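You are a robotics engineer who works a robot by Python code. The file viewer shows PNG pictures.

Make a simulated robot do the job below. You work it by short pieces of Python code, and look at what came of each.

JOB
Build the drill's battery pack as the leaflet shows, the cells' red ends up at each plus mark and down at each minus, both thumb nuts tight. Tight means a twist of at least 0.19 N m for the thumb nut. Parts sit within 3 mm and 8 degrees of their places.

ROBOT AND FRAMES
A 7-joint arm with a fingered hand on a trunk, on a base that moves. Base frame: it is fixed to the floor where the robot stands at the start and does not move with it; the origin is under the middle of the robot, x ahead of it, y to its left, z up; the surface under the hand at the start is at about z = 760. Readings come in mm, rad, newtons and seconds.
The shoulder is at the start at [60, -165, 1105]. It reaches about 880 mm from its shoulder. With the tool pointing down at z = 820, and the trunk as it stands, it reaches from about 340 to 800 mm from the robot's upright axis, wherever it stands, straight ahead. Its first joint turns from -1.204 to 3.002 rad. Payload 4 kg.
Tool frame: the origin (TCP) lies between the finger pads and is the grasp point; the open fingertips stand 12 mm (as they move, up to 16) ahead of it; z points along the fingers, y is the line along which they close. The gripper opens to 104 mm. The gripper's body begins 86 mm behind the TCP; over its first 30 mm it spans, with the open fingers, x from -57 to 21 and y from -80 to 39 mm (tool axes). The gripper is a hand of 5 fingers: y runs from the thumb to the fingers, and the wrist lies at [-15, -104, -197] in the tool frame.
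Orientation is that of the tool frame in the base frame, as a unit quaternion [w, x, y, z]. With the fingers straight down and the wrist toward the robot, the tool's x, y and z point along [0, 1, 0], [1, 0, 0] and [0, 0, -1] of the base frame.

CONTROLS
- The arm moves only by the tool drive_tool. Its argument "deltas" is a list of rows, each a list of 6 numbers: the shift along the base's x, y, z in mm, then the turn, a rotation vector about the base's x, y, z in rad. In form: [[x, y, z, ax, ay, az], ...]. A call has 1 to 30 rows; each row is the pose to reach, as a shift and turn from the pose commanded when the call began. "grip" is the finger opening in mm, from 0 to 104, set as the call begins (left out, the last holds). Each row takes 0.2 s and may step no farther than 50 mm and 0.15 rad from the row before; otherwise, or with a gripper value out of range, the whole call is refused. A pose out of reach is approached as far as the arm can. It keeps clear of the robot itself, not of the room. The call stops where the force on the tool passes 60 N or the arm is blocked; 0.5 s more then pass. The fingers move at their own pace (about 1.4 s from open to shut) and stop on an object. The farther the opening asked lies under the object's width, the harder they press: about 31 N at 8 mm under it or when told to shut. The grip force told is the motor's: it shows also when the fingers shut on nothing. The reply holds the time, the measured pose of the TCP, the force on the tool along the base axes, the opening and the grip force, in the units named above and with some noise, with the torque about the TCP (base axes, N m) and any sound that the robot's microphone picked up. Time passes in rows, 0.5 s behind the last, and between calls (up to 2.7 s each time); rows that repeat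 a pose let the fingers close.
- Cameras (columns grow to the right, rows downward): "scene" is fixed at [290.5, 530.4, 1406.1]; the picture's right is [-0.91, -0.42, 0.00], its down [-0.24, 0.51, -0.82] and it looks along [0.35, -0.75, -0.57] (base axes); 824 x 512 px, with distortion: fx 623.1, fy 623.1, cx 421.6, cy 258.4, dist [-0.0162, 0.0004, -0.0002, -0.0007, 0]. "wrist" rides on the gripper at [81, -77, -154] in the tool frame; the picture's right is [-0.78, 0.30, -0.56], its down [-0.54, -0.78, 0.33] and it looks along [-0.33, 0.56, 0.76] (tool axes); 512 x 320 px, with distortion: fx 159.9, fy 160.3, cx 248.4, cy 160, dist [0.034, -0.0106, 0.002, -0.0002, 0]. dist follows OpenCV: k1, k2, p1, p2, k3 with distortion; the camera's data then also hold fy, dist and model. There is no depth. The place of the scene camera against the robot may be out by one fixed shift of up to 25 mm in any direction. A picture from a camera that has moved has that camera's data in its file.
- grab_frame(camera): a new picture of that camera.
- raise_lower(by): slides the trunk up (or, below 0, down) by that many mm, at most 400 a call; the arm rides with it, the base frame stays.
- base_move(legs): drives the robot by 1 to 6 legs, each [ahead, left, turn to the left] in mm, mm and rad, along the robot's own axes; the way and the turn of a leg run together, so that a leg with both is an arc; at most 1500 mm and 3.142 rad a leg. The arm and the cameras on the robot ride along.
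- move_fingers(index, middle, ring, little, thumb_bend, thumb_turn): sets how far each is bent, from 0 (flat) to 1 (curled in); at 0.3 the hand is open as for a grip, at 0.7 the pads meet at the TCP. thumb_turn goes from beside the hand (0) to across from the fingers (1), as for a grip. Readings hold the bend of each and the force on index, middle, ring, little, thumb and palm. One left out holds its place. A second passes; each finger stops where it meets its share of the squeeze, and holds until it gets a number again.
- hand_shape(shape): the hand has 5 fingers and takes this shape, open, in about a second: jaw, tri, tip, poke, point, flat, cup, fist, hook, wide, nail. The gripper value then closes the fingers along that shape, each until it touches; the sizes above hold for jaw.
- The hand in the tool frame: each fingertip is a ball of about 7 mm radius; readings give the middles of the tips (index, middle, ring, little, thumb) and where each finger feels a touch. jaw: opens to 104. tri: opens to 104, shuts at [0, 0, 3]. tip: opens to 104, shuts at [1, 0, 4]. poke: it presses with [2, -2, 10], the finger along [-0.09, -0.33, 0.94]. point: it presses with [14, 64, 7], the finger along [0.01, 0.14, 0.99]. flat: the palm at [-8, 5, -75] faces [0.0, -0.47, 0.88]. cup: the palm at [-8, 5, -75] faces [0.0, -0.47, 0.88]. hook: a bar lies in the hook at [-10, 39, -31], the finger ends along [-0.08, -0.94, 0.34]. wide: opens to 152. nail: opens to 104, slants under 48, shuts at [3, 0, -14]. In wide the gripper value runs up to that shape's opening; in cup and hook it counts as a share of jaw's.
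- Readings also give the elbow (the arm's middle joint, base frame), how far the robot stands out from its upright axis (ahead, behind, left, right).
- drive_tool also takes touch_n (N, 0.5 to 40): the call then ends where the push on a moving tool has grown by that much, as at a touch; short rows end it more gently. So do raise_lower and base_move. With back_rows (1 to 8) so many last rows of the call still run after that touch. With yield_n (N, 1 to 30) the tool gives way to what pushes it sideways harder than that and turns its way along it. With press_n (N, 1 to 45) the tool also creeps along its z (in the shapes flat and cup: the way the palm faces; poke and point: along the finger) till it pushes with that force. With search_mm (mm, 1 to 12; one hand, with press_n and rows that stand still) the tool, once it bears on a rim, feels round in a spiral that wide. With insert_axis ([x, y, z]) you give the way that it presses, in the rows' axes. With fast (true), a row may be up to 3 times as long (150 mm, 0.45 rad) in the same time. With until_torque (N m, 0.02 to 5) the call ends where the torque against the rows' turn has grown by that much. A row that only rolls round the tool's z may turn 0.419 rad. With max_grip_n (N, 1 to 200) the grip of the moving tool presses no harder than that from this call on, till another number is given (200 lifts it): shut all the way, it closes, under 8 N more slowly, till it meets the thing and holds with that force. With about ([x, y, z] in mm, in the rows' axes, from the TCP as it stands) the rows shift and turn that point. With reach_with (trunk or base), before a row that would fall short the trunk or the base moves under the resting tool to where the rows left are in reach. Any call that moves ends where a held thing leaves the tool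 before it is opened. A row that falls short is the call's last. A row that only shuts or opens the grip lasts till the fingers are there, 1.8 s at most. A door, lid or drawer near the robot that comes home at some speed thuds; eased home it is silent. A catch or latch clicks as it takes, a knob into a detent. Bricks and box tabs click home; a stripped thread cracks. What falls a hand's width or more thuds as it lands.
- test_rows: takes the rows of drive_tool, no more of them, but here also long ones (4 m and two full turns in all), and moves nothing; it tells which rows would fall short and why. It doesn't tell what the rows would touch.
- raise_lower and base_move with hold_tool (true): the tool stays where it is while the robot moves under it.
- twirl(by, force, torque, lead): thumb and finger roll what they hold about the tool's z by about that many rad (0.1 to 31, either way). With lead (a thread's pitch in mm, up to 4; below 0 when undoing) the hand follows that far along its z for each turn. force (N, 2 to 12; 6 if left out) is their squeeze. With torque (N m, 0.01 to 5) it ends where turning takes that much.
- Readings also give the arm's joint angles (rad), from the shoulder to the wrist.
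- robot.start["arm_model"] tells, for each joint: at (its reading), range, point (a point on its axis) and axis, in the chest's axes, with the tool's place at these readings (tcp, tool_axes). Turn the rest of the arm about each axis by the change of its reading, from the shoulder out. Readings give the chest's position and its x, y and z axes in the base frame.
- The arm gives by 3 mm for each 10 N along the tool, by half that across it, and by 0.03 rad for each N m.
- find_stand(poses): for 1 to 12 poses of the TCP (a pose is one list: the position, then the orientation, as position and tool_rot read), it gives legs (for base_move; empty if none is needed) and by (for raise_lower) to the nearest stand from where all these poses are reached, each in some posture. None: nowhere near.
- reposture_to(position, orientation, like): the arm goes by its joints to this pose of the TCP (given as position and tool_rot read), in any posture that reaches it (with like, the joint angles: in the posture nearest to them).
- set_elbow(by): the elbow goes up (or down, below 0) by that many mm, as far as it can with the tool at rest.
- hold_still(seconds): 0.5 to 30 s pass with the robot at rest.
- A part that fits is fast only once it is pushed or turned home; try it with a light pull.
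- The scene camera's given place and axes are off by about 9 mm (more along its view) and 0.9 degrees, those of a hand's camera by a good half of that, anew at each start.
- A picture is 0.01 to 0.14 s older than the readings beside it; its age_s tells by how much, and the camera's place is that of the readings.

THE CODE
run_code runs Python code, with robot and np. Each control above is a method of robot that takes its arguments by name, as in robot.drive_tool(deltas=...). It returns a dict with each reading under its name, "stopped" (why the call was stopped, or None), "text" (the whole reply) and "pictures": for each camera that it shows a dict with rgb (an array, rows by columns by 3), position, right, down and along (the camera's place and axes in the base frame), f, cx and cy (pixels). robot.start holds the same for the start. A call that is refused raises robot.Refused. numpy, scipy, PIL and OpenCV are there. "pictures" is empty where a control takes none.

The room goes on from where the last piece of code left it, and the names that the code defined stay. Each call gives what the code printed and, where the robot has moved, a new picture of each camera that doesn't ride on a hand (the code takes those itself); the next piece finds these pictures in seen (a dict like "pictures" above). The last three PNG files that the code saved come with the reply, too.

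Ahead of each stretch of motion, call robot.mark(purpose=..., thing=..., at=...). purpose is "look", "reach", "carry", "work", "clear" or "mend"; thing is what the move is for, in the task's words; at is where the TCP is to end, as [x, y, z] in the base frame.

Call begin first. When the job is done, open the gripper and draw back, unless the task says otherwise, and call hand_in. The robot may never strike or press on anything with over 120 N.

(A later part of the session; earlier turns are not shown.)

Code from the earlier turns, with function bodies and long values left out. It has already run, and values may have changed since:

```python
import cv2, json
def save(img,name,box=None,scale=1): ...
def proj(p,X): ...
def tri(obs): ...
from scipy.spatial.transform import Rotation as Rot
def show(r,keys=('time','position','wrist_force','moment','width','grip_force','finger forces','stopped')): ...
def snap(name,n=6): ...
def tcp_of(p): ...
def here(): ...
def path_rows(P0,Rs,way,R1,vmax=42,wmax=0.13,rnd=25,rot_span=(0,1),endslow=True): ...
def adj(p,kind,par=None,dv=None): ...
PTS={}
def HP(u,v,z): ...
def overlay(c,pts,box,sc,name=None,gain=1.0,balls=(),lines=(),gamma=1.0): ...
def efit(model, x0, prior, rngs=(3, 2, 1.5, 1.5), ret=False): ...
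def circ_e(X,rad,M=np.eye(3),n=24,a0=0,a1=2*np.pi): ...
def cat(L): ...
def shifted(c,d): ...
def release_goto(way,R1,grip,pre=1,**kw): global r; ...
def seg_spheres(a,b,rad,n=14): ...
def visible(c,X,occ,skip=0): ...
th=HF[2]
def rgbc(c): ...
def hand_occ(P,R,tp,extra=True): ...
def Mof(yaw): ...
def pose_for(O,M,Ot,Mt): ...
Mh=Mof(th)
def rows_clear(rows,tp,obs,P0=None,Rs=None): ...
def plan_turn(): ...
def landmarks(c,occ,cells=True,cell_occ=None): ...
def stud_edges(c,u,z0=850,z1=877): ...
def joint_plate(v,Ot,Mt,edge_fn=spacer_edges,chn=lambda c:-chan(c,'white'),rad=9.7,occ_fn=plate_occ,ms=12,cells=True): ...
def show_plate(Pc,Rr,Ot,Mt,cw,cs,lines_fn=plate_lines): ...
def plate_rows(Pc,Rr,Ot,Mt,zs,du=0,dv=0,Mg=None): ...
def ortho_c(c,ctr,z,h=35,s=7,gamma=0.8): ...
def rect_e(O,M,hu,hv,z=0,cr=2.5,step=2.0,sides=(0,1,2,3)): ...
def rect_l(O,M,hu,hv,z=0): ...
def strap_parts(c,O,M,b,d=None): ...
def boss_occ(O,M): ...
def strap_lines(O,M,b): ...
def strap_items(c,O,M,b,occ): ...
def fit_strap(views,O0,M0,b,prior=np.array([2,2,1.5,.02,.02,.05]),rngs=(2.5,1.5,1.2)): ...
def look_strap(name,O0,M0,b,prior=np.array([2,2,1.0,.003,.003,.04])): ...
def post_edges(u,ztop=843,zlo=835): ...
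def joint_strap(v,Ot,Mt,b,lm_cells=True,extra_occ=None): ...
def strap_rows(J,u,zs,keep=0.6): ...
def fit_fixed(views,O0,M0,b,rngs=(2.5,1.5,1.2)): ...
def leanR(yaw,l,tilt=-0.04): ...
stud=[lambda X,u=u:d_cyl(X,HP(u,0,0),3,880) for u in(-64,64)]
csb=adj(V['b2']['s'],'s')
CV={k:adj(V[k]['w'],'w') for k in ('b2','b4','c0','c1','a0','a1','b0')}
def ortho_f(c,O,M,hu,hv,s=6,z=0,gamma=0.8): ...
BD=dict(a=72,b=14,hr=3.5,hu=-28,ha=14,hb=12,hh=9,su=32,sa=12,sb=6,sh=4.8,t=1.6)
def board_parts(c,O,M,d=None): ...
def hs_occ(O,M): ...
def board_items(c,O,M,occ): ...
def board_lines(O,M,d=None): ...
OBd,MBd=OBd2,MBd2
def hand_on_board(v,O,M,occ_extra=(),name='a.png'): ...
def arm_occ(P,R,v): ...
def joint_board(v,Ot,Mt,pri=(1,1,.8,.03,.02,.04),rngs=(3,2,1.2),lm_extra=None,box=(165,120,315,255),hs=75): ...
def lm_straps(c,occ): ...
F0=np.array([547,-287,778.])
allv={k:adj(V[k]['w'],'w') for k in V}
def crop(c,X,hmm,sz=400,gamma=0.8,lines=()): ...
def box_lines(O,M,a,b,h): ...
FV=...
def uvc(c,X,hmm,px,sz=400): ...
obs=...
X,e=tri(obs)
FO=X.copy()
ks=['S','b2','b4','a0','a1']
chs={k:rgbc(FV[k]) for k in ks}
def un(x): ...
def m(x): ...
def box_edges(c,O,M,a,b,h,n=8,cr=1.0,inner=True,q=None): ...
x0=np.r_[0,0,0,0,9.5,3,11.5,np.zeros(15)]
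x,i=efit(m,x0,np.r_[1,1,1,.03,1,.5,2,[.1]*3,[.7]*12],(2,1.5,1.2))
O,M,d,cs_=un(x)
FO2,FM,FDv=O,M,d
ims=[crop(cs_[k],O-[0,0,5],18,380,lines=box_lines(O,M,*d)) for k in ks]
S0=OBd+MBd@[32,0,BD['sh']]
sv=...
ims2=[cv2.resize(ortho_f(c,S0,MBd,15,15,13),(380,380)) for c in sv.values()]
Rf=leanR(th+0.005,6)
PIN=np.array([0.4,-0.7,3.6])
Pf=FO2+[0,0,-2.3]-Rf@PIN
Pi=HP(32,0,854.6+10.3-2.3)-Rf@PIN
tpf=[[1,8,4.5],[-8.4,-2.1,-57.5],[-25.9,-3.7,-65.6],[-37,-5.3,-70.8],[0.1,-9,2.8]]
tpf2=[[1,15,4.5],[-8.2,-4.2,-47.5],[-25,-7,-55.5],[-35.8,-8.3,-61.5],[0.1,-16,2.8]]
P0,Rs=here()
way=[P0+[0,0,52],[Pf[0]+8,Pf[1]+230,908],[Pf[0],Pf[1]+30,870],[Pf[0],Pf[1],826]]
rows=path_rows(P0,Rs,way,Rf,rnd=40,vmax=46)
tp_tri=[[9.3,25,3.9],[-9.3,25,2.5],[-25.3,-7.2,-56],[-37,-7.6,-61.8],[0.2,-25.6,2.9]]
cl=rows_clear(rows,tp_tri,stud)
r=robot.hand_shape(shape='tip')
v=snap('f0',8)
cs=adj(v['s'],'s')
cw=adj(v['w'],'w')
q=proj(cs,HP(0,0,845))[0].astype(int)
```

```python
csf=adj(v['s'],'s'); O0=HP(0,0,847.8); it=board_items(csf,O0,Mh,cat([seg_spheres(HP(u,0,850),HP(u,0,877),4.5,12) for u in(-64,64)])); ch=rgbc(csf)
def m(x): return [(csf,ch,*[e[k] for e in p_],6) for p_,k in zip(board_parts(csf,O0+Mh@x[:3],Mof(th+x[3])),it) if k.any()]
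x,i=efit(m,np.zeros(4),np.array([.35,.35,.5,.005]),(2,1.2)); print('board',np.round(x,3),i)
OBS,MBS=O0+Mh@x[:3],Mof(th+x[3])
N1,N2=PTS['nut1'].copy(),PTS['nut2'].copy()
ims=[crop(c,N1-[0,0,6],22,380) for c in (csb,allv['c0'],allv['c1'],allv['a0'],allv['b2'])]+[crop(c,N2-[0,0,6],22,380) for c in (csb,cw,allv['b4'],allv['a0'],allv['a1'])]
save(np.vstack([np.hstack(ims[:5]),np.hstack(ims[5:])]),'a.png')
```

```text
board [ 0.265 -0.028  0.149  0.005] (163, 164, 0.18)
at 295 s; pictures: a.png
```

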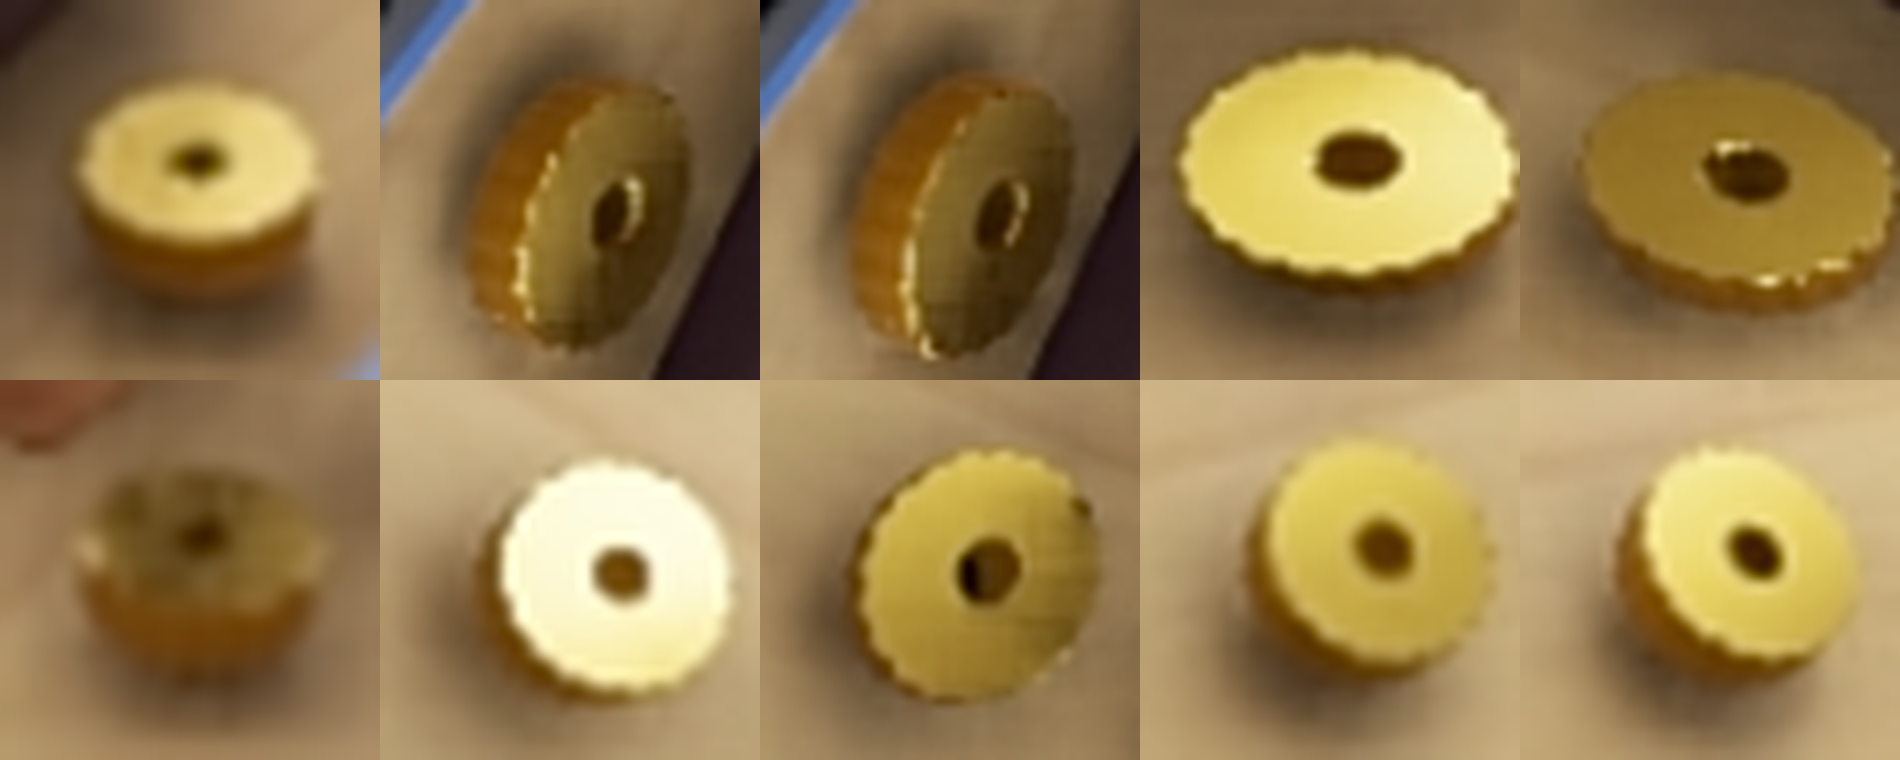

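```python
ND=dict(r=13.5,hr=3.3,t=7.5)
def nut_parts(c,O,M=np.eye(3),d=None):
    d=d or ND; q=M.T@(c['position']-O); az=np.arctan2(q[1],q[0])
    return [circ_e(O,d['r'],M,36),circ_e(O,d['hr'],M,16),circ_e(O-M[:,2]*d['t'],d['r'],M,14,az-1.1,az+1.27)]
def nut_lines(O,M=np.eye(3),d=None):
    d=d or ND; cl=lambda X:np.r_[X,X[:1]]
    return [cl(circ_e(O,d['r'],M,40)[0]),cl(circ_e(O,d['hr'],M,20)[0]),cl(circ_e(O-M[:,2]*d['t'],d['r'],M,40)[0])]
NV=[(csb,0),(sv['c0'],0),(sv['c1'],0),(sv['a0'],0),(sv['b2'],0),(CV['v2'],0),(csb,1),(sv['b2'],1),(sv['a0'],1),(sv['a1'],1),(CV['v2'],1)]
chs=[rgbc(c) for c,_ in NV]
def m(x):
    Ns=[N1+[x[0],x[1],x[4]],N2+[x[2],x[3],x[4]]]; d=dict(r=x[5],hr=x[6],t=x[7])
    return [(c,ch,*p_,5) for (c,j),ch in zip(NV,chs) for p_ in nut_parts(c,Ns[j],d=d)]
x,i=efit(m,np.array([0,0,0,0,0,13.7,3.4,7.5]),np.array([1,1,1,1,1,1,.5,2]),(2,1.5,1.2)); print(np.round(x,2),i)
N1=N1+[x[0],x[1],x[4]]; N2=N2+[x[2],x[3],x[4]]; ND=dict(r=x[5],hr=x[6],t=x[7]); print(N1,N2)
ims=[crop(c,[N1,N2][j]-[0,0,6],22,380,lines=nut_lines([N1,N2][j])) for c,j in [NV[k] for k in(0,1,3,4,6,7,8,9)]]
save(np.vstack([np.hstack(ims[:4]),np.hstack(ims[4:])]),'b.png')
def hand_on(v,model,prior=(2,2,2,.003,.003,.003),rngs=(3,2,1.2)):
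    # model(c,occ) -> list of parts; masks are frozen at the start
    P,R=tcp_of(v['w']); cw=adj(v['w'],'w'); occ=hand_occ(P,R,v['r']['fingertips']); ch=rgbc(cw); it=[]
    for p_ in model(cw):
        uv=proj(cw,p_[0]); it.append(visible(cw,p_[0],occ)&(uv[:,0]>5)&(uv[:,0]<506)&(uv[:,1]>5)&(uv[:,1]<314))
    def m(x):
        c=shifted(cw,x); return [(c,ch,*[e[k] for e in p_],5) for p_,k in zip(model(c),it) if k.any()]
    x,i=efit(m,np.zeros(6),np.array(prior),rngs)
    Q=Rot.from_rotvec(x[3:6]).as_matrix(); Pc=cw['position']+x[:3]+Q@(P-cw['position']); Rr=Q@R
    print('corr',np.round(Pc-P,2),np.round(x[3:],4),i,[int(k.sum()) for k in it])
    return Pc,Rr,shifted(cw,x)
mod=lambda c:[box_edges(c,FO2,FM,*FDv)]+nut_parts(c,N1)+nut_parts(c,N2)
Pc,Rr,c=hand_on(v,mod)
overlay(c,[],(90,80,290,240),5,'a.png',lines=box_lines(FO2,FM,*FDv)+nut_lines(N1)+nut_lines(N2),gamma=0.8); print(Pc-Pf)
```

```text
[ 0.19 -0.33  0.39 -0.02 -0.17 12.88  3.26  8.3 ] (720, 726, 0.19)
[ 610.93054033 -140.42287015  781.53368887] [ 558.0540744  -235.19158739  781.61638338]
corr [-0.53  1.65  0.25] [-0.0013  0.0008 -0.0042] (191, 192, 0.16) [60, 36, 16, 14, 36, 16, 14]
[-0.81569966  0.66540628 39.65061119]
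at 295 s; pictures: b.png, a.png
```

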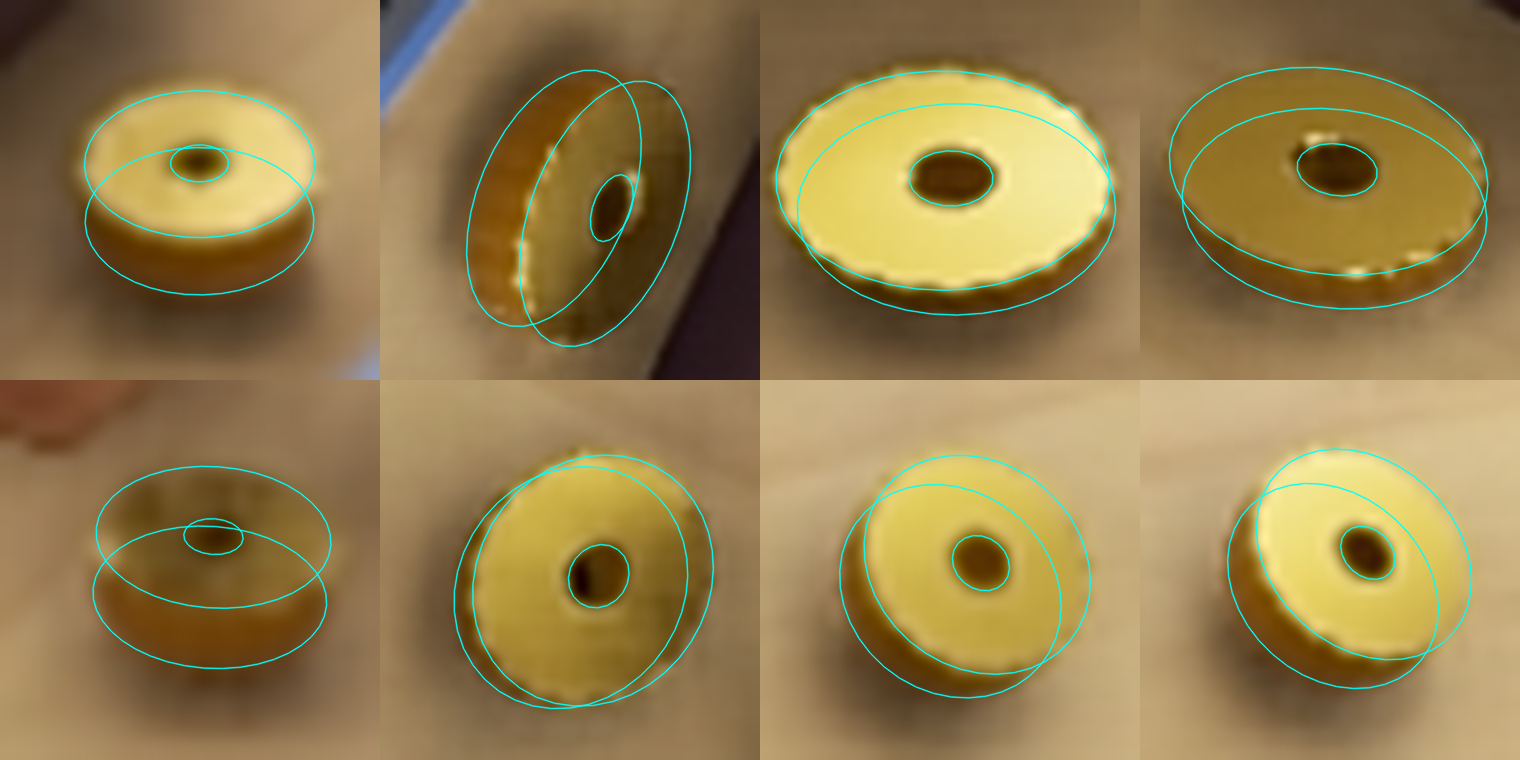

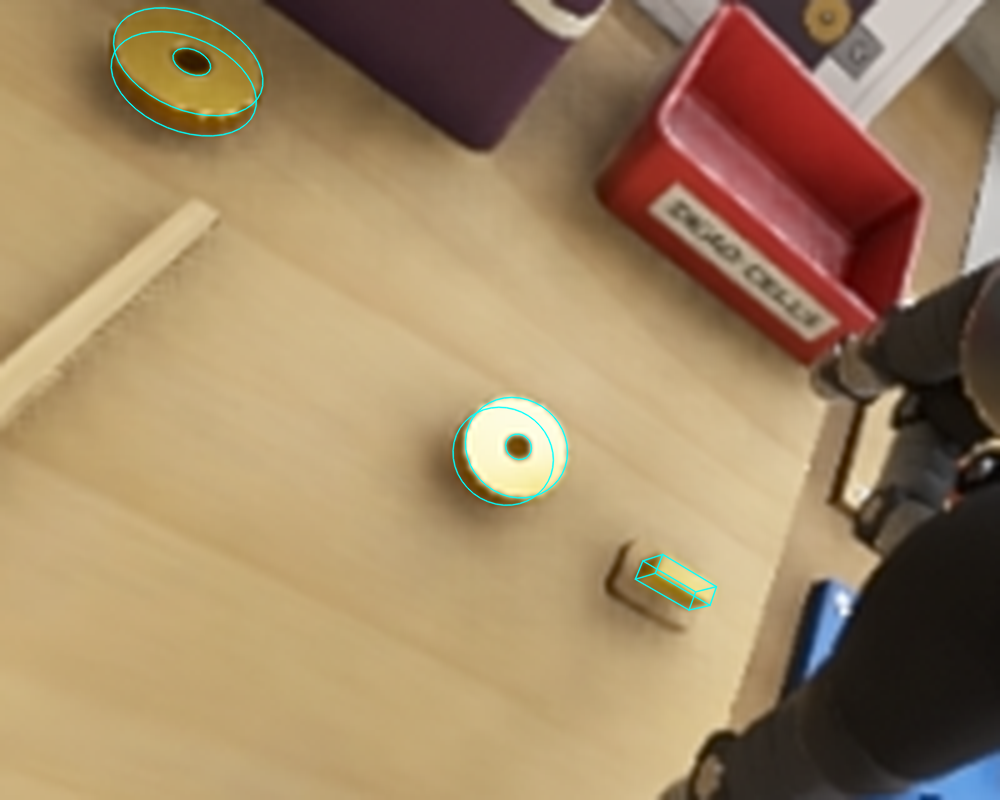

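```python
rows=path_rows(Pc,Rr,[Pf+[0,0,3.5]],Rf,vmax=8)
r=robot.drive_tool(deltas=rows.tolist(),grip=17,max_grip_n=8); show(r); print(len(rows),r['fingertips'])
v=snap('f1',8); Pc,Rr,c=hand_on(v,mod)
overlay(c,[],(170,130,290,230),8,'a.png',lines=box_lines(FO2,FM,*FDv)+nut_lines(N2),gamma=0.8,balls=[(Pc+Rr@t,7) for t in np.array(r['fingertips'])[[0,4]]]); print(np.round(Mh.T@(Pc-Pf),2),np.round(Rot.from_matrix(Rr@Rf.T).as_rotvec(),4))
```

```text
time 297.2 | position [542.2, -293.0, 790.3] | wrist_force [-0.2, -1.4, -0.1] | moment [0.01, 0.04, -0.01] | width 19.6 | grip_force 0.0 | finger forces [0.0, 0.0, 0.0, 0.0, 0.0, 0.0] | stopped None
6 [[0.6, 15.4, 3.5], [-9.4, -3.5, -47.5], [-23.9, -6.4, -55.3], [-36.0, -8.4, -62.1], [-0.2, -18.9, 3.2]]
corr [ 0.64  1.92 -1.1 ] [-0.0002  0.0019 -0.0041] (190, 192, 0.18) [60, 36, 16, 14, 36, 16, 14]
[-0.1  -0.47  2.47] [ 0.0008  0.0039 -0.0019]
at 297 s; pictures: scene, a.png
```

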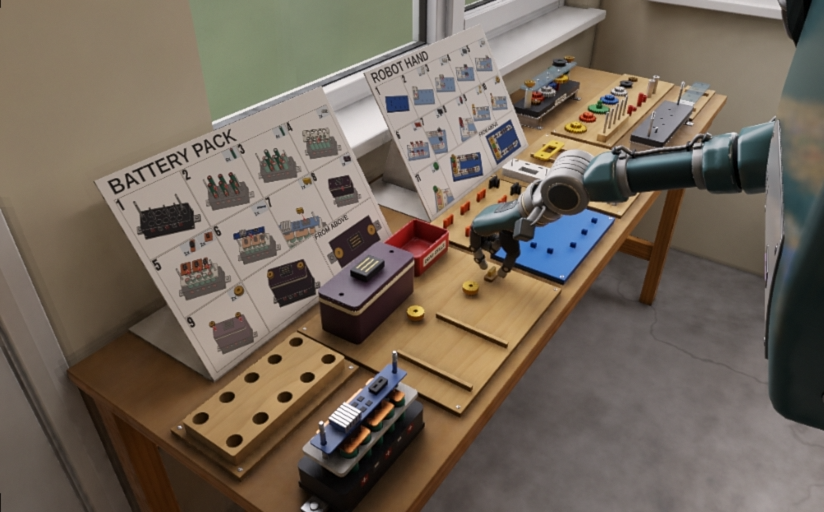

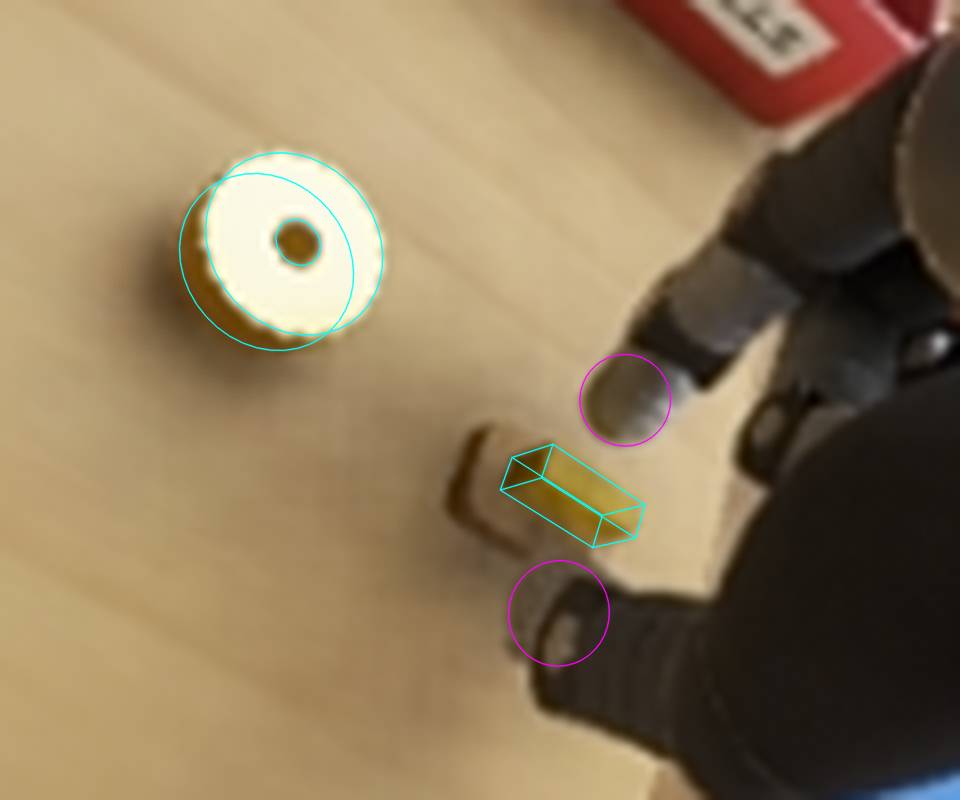

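```python
d=Pf-Pc+Mh@[0,0.1,0]
r=robot.drive_tool(deltas=[list(d*0.7)+[0,0,0]]+[list(d)+[0,0,0]]*4,grip=0,max_grip_n=8); show(r); print(r['fingertips'])
v=snap('f2',8); modn=lambda c:nut_parts(c,N1)+nut_parts(c,N2); Pc,Rr,c=hand_on(v,modn,prior=(1.5,1.5,1.5,.003,.003,.003))
overlay(c,[],(205,160,275,225),12,'a.png',lines=box_lines(FO2,FM,*FDv),gamma=0.7,balls=[(Pc+Rr@t,7) for t in np.array(r['fingertips'])[[0,4]]]); print(np.round(Mh.T@(Pc-Pf),2),np.round(Rot.from_matrix(Rr@Rf.T).as_rotvec(),4),'fuse top in tool',np.round(Rr.T@(FO2-Pc),2))
```

```text
time 298.7 | position [541.2, -292.4, 787.0] | wrist_force [0.8, -0.3, -0.4] | moment [-0.04, -0.04, 0.0] | width 1.7 | grip_force 7.5 | finger forces [7.5, 0.0, 0.0, 0.0, 7.3, 0.0] | stopped None
   >> mean force: [0.01, 0.08, 0.43] / touch: [[1.0, 1.5, 4.2], -, -, -, [0.1, -4.4, 2.1]]
[[1.7, 6.2, 3.5], [-8.4, -3.3, -53.2], [-24.8, -7.5, -61.5], [-35.7, -6.8, -66.0], [-0.1, -9.8, 2.6]]
corr [ 0.39  1.58 -0.28] [0.0004 0.0003 0.0005] (131, 132, 0.17) [36, 16, 14, 36, 16, 14]
[0.4  0.34 0.49] [0.0006 0.0021 0.0013] fuse top in tool [ 0.61 -0.96  1.75]
at 299 s; pictures: scene, a.png
```

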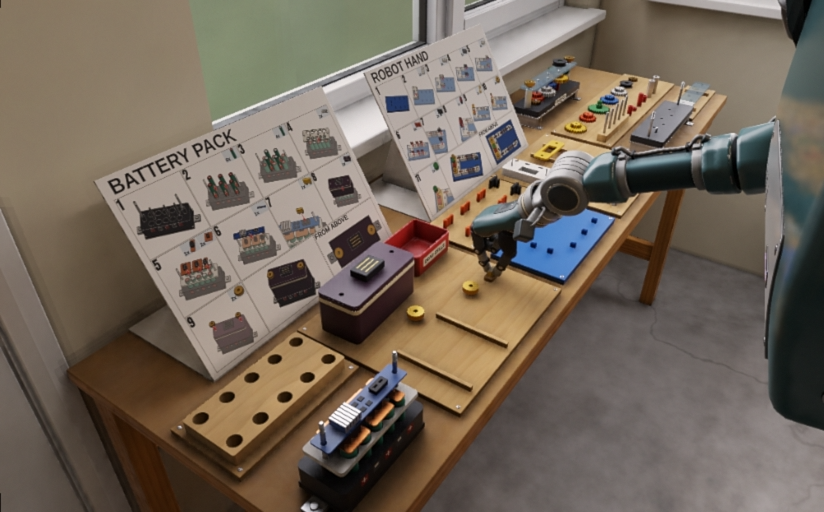

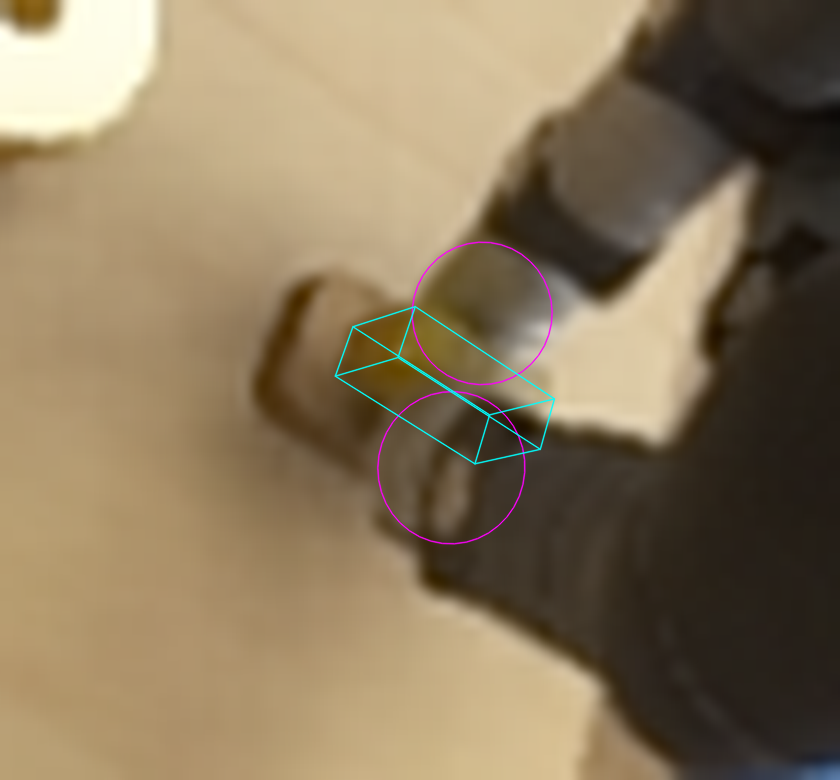

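```python
robot.mark(purpose='mend',thing='fuse',at=list(np.round(Pf-[0,0,1.5],1)))
d=Mh@[-0.3,-0.3,-1.9]
r=robot.drive_tool(deltas=[[0]*6,list(d*0.5)+[0,0,0],list(d)+[0,0,0]],grip=10); show(r)
r=robot.drive_tool(deltas=[[0]*6]*2,grip=0,max_grip_n=8); show(r); print(r['fingertips'])
v=snap('f3',8); Pc,Rr,c=hand_on(v,modn,prior=(1.5,1.5,1.5,.003,.003,.003))
overlay(c,[],(205,160,275,225),12,'a.png',lines=box_lines(FO2,FM,*FDv),gamma=0.7,balls=[(Pc+Rr@t,7) for t in np.array(r['fingertips'])[[0,4]]]); print(np.round(Mh.T@(Pc-Pf),2),np.round(Rot.from_matrix(Rr@Rf.T).as_rotvec(),4),'fuse top in tool',np.round(Rr.T@(FO2-Pc),2))
```

```text
time 300.5 | position [541.7, -291.7, 786.1] | wrist_force [-0.2, 0.3, 0.6] | moment [0.01, -0.01, 0.03] | width 9.1 | grip_force 0.0 | finger forces [0.0, 0.0, 0.0, 0.0, 0.5, 0.0] | stopped None
   >> touch: [-, -, -, -, [1.1, -9.2, 8.6]]
time 301.8 | position [541.6, -293.1, 785.8] | wrist_force [0.3, -0.7, 2.5] | moment [0.01, 0.02, -0.01] | width 1.8 | grip_force 8.6 | finger forces [9.4, 0.0, 0.0, 0.0, 7.9, 0.0] | stopped None
   >> mean force: [0.03, -0.19, 1.49] / touch: [[2.3, 2.8, 5.0], -, -, -, [1.5, -4.3, 2.7]]
[[1.4, 5.1, 3.7], [-8.6, -4.0, -53.4], [-24.3, -7.5, -61.3], [-36.3, -8.0, -66.6], [-0.1, -9.0, 3.3]]
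corr [ 0.26  2.49 -2.43] [0.0012 0.0014 0.0008] (131, 132, 0.18) [36, 16, 14, 36, 16, 14]
[ 0.32  0.25 -1.12] [ 0.0008  0.0021 -0.0005] fuse top in tool [ 0.36 -0.81  0.16]
at 302 s; pictures: scene, a.png
```

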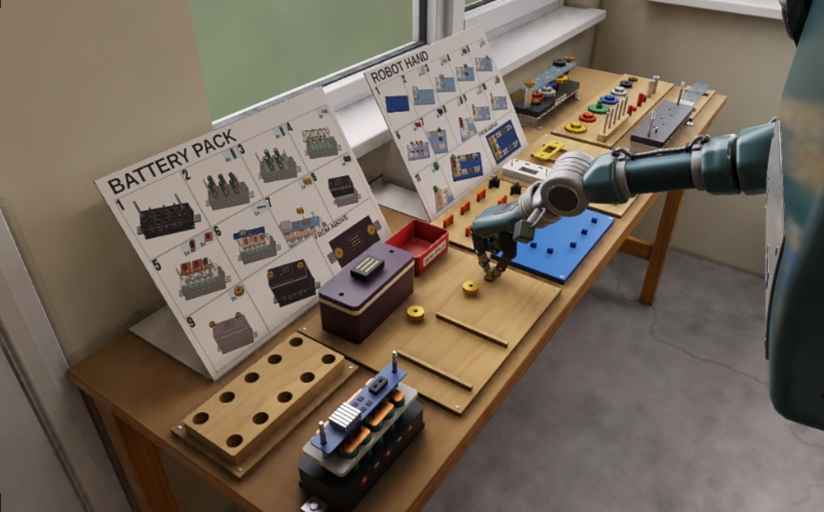

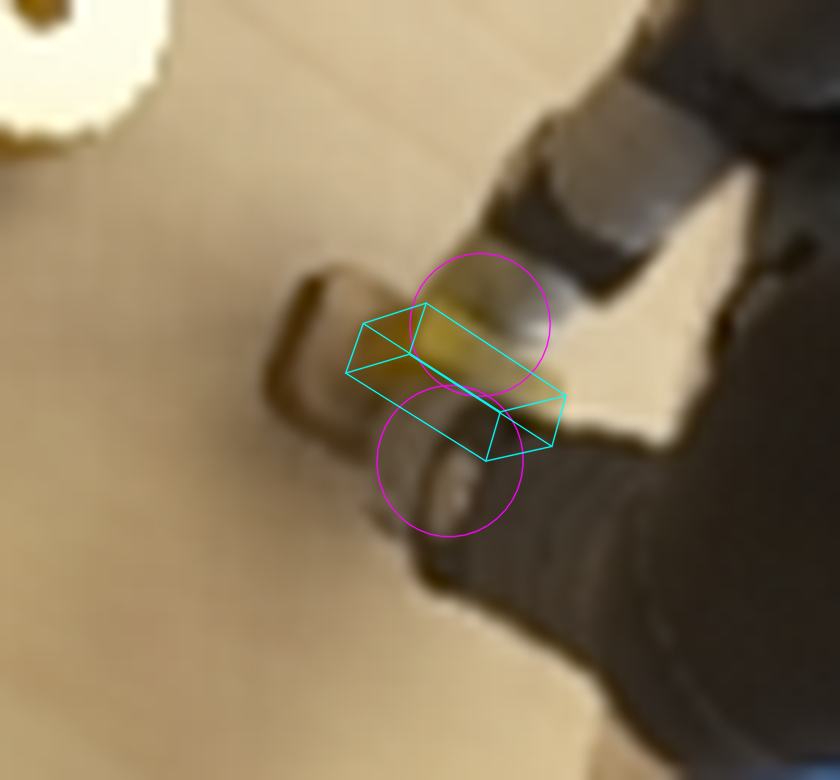

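```python
OtF=Rr.T@(FO2-Pc); MtF=Rr.T@FM
SOC=OBS+MBS@[32,0,6.9]; print(SOC)
Pg,Rg=pose_for(SOC+[0,0,10.3+12],MBS,OtF,MtF); print(Pg)
robot.mark(purpose='carry',thing='fuse',at=list(np.round(Pg-[0,0,12],1)))
r=robot.drive_tool(deltas=[[0,0,z,0,0,0] for z in (2.5,6,10,15)],touch_n=7); show(r)
if not r['stopped']:
    P0=Pc+[0,0,15]
    way=[P0+[0,0,40],[Pc[0]+4,Pc[1]+150,908],[Pg[0],Pg[1],910],Pg]
    rows=path_rows(P0,Rr,way,Rg,vmax=34,rnd=40)
    print(len(rows),min(rows_clear(rows,r['fingertips'],stud,P0,Rr)),[np.round(Mh.T@(P0+d[:3]-HP(0,0,0))).tolist() for d in rows[-6:]])
v=snap('f4',8); cw=adj(v['w'],'w'); P,R=tcp_of(v['w'])
save(np.hstack([overlay(cw,[],(205,160,275,225),12,lines=box_lines(P+R@OtF,R@MtF,*FDv),gamma=0.6),overlay(cw,[],(205,160,275,225),12,gamma=0.6)]),'a.png')
```

```text
[556.30604651  78.02316625 854.84857646]
[557.04229069  77.54963444 877.3753946 ]
time 303.1 | position [539.7, -293.7, 800.8] | wrist_force [-0.4, 0.5, 0.0] | moment [0.03, 0.01, -0.01] | width 1.4 | grip_force 7.6 | finger forces [6.8, 0.0, 0.1, 0.0, 6.8, 0.1] | stopped None
   >> touch: [[0.8, 2.3, 3.8], -, -, -, [0.9, -4.3, 3.1]]
17 18.1 [[113.0, 10.0, 909.0], [85.0, 7.0, 910.0], [59.0, 4.0, 910.0], [38.0, 2.0, 907.0], [33.0, 1.0, 890.0], [33.0, 1.0, 877.0]]
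at 303 s; pictures: scene, a.png
```

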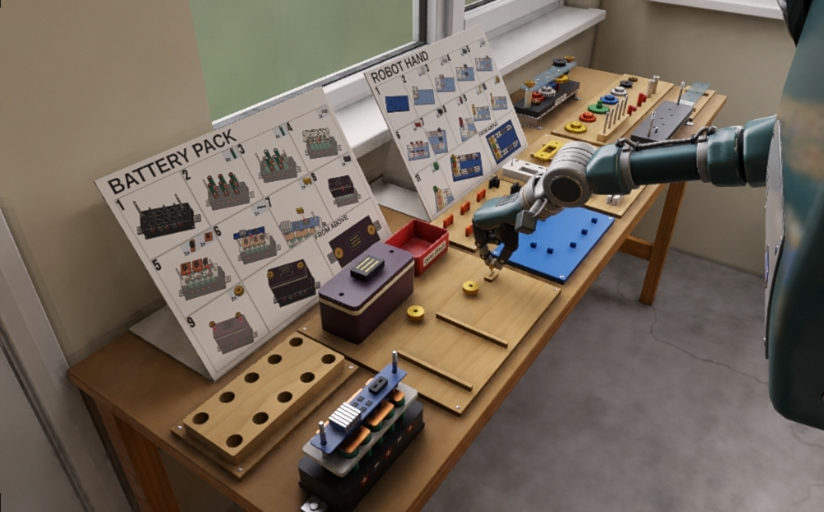

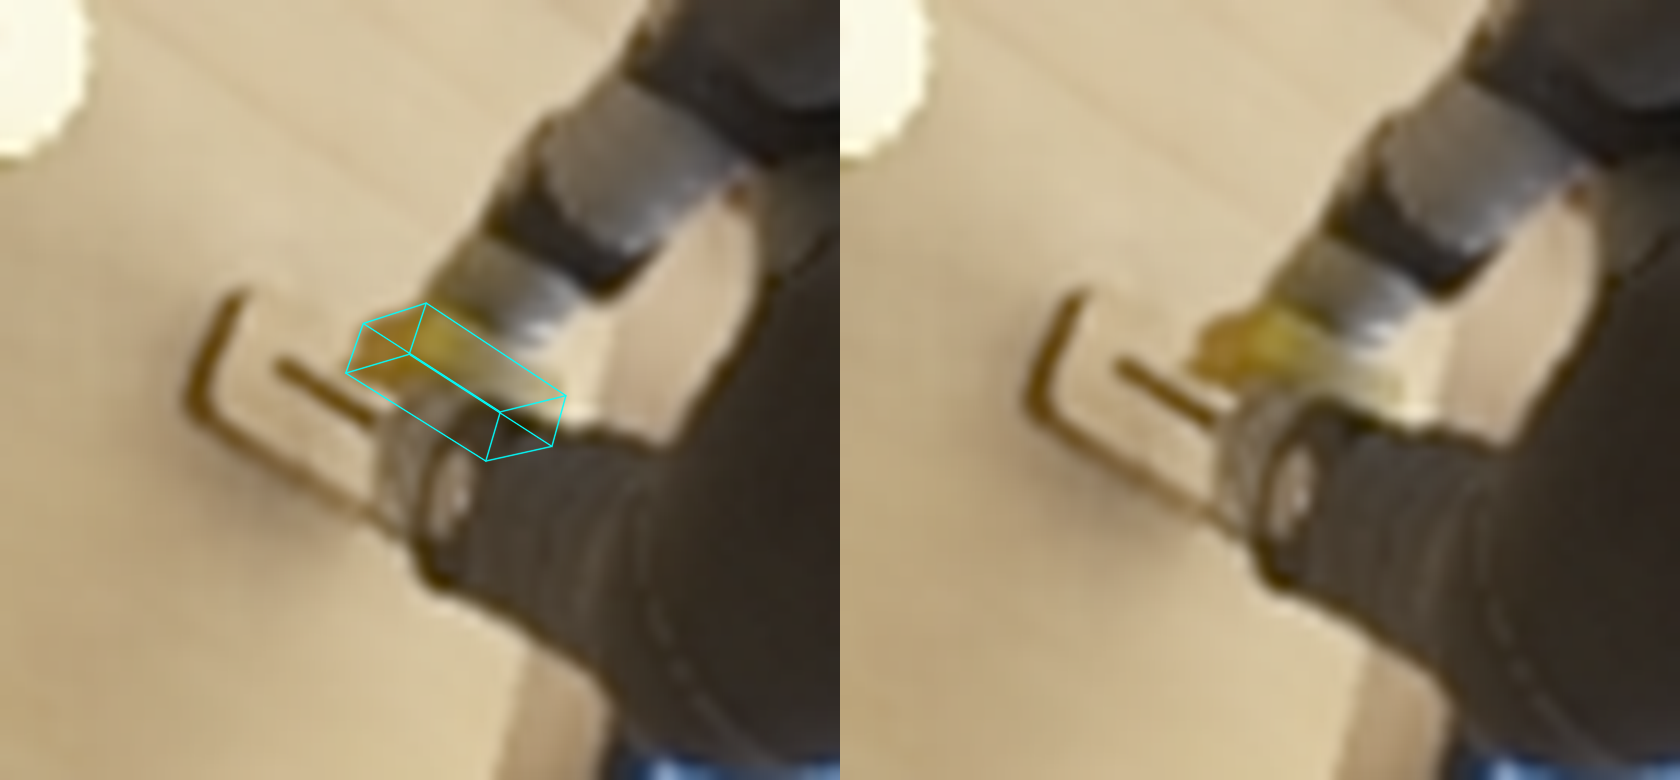

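```python
r=robot.drive_tool(deltas=rows.tolist()); show(r); print(r['fingertips'])
v=snap('f5',12)
def mod_board(c):
    ps=board_parts(c,OBS,MBS); return ps[:4]+ps[6:]
def hand_on2(v,model,extra,prior=(1.5,1.5,1.5,.003,.003,.003),rngs=(3,2,1.2),selfocc=None):
    P,R=tcp_of(v['w']); cw=adj(v['w'],'w'); occ=cat([hand_occ(P,R,v['r']['fingertips'])]+extra); ch=rgbc(cw); it=[]
    for j,p_ in enumerate(model(cw)):
        uv=proj(cw,p_[0]); k=visible(cw,p_[0],occ)&(uv[:,0]>5)&(uv[:,0]<506)&(uv[:,1]>5)&(uv[:,1]<314)
        if selfocc and j in selfocc[0]: k&=visible(cw,p_[0],selfocc[1])
        it.append(k)
    LM=landmarks(cw,occ,False)
    def m(x):
        c=shifted(cw,x); return [(c,*l) for l in LM]+[(c,ch,*[e[k] for e in p_],5) for p_,k in zip(model(c),it) if k.any()]
    x,i=efit(m,np.zeros(6),np.array(prior),rngs)
    Q=Rot.from_rotvec(x[3:6]).as_matrix(); Pc=cw['position']+x[:3]+Q@(P-cw['position']); Rr=Q@R
    print('corr',np.round(Pc-P,2),np.round(x[3:],4),i,[len(l[1]) for l in LM],[int(k.sum()) for k in it])
    return Pc,Rr,shifted(cw,x)
studs_occ=[seg_spheres(HP(u,0,850),HP(u,0,877),4.5,12) for u in(-64,64)]
def fuse_occ(O,M): g=np.array([[a,0,z] for a in(-7,-3.5,0,3.5,7) for z in(-2.5,-7.5,-13)]); return O+g@M.T,np.full(len(g),4.6)
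P,R=tcp_of(v['w'])
Pc,Rr,c=hand_on2(v,mod_board,studs_occ+[fuse_occ(P+R@OtF,R@MtF)],selfocc=((0,1,2,3),hs_occ(OBS,MBS)))
def slot_lines(): return [rect_l(SOC+MBS@[s,0,0],MBS,2.9,1.1) for s in(-5,5)]
O,M=Pc+Rr@OtF,Rr@MtF; print('fuse top vs socket',np.round(MBS.T@(O-SOC),2))
cs=adj(v['s'],'s'); q=proj(cs,O-[0,0,10])[0].astype(int); Ls=box_lines(O,M,*FDv)+slot_lines()+board_lines(OBS,MBS)[1:3]
save(np.vstack([np.hstack([overlay(c,[],(200,160,275,220),10,lines=l,gamma=0.6),overlay(cs,[],(q[0]-25,q[1]-20,q[0]+25,q[1]+20),15,lines=l,gamma=0.6)]) for l in(Ls,[])]),'a.png')
```

```text
time 306.9 | position [557.5, 75.3, 876.4] | wrist_force [-0.7, 0.3, 0.5] | moment [-0.02, -0.02, -0.01] | width 0.6 | grip_force 7.9 | finger forces [7.3, 0.0, 0.0, 0.0, 7.3, 0.1] | stopped None
   >> touch: [[0.3, 2.0, 4.1], -, -, -, [0.5, -3.4, 2.8]]
[[1.4, 5.1, 3.7], [-8.6, -2.5, -58.2], [-25.2, -3.7, -65.9], [-37.2, -6.3, -70.4], [1.0, -10.5, 3.2]]
corr [ 0.72  1.01 -0.95] [-0.0017 -0.0059  0.0011] (312, 314, 0.17) [196] [19, 0, 9, 34, 40, 2, 14]
fuse top vs socket [-1.39 -0.41 21.38]
at 307 s; pictures: scene, a.png
```

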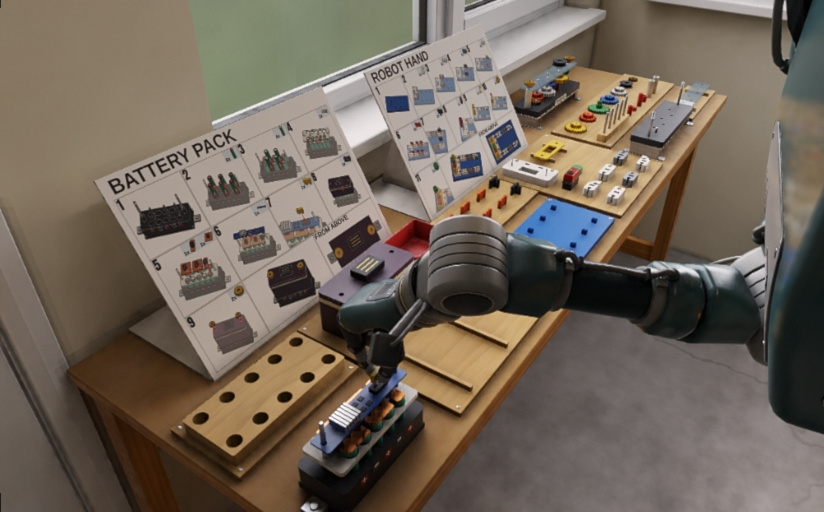

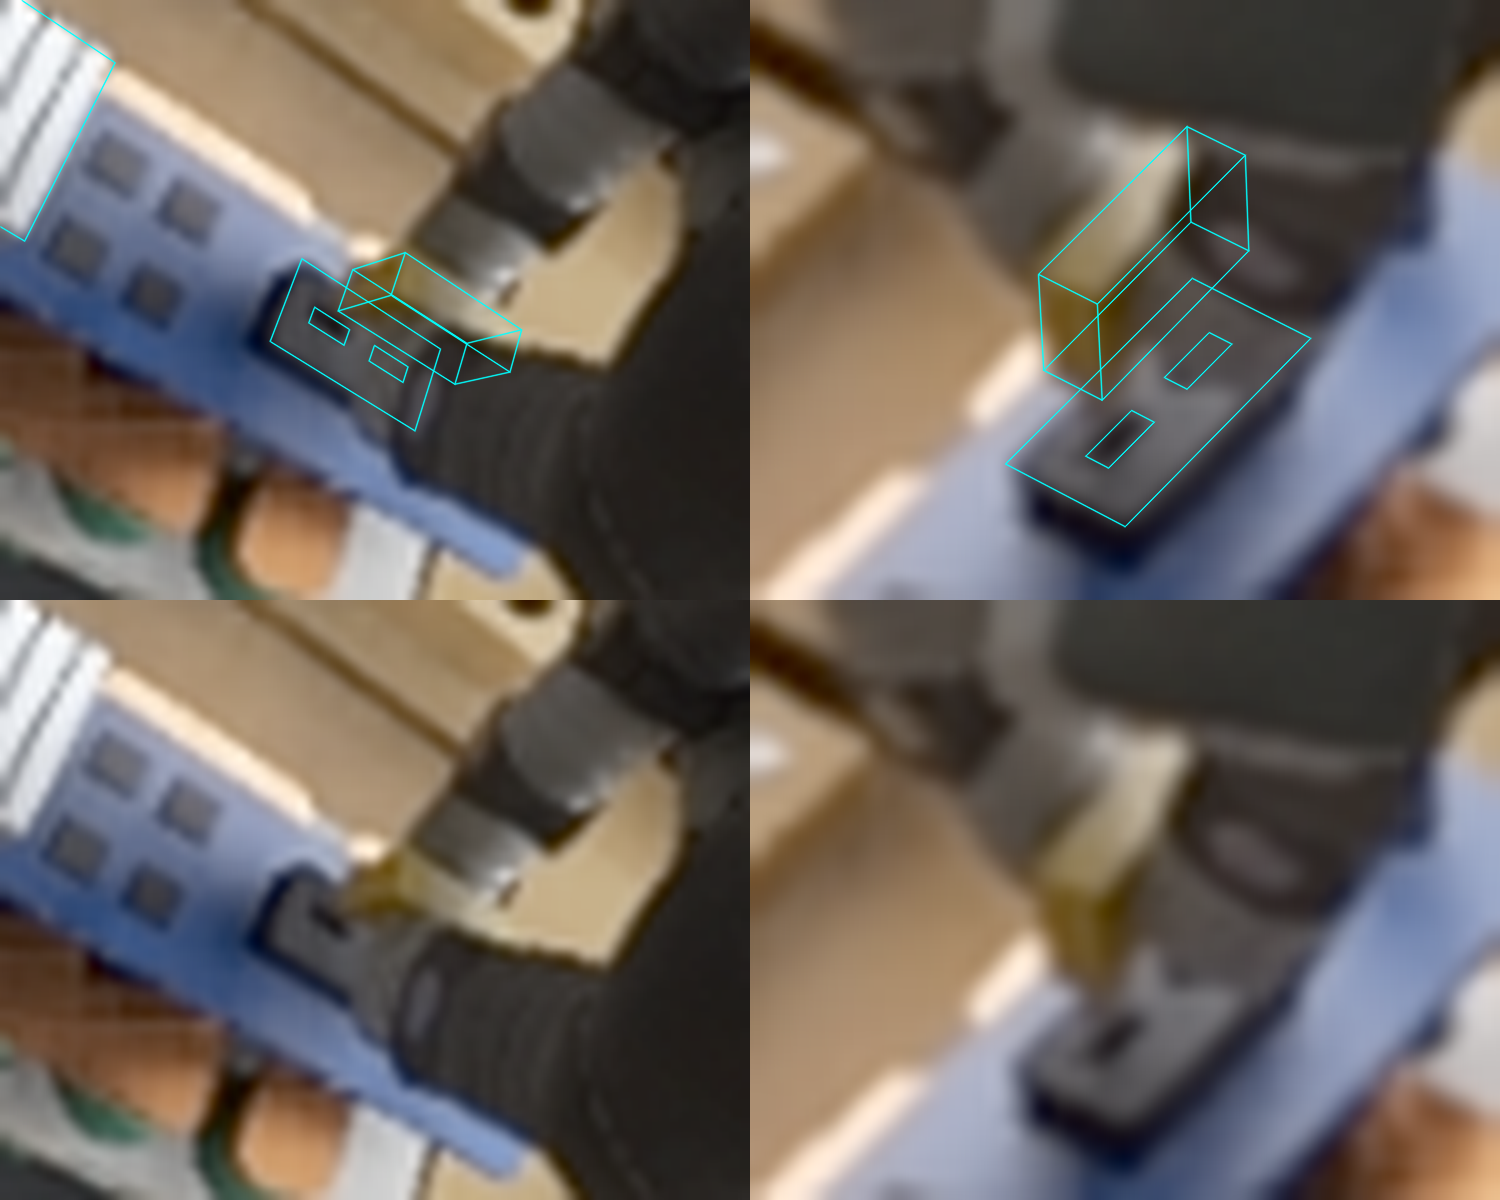

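```python
v=snap('f6',24); cs=adj(v['s'],'s'); cwf=dict(c); cwf['rgb']=v['w']['rgb']
def enh(c,box,sc,lines=(),mode='y'):
    d=dict(c); im=c['rgb'].astype(float)
    if mode=='y':
        y=(np.minimum(im[...,0],im[...,1])-im[...,2])/(im.sum(2)/3+10); d['rgb']=np.repeat(np.clip(y*260+40,0,255)[...,None],3,2)
    else:
        sub=im[box[1]:box[3],box[0]:box[2]]; d['rgb']=np.clip((im-10)*3.0,0,255)
    return overlay(d,[],box,sc,lines=lines,gamma=0.8)
def blade_lines(O,M,L=6): return [O+np.array([[s-2.5,0,-FDv[2]],[s-2.5,0,-FDv[2]-L],[s+2.5,0,-FDv[2]-L],[s+2.5,0,-FDv[2]]])@M.T for s in(-5,5)]
Ls=box_lines(O,M,*FDv)+blade_lines(O,M)
bw=(226,176,256,206); bs=(q[0]-14,q[1]-15,q[0]+16,q[1]+15)
save(np.vstack([np.hstack([enh(cc,b,18,l,md) for md,l in(('y',Ls),('l',Ls),('l',[]))]) for cc,b in((cwf,bw),(cs,bs))]),'a.png')
```

```text
at 307 s; pictures: a.png
```

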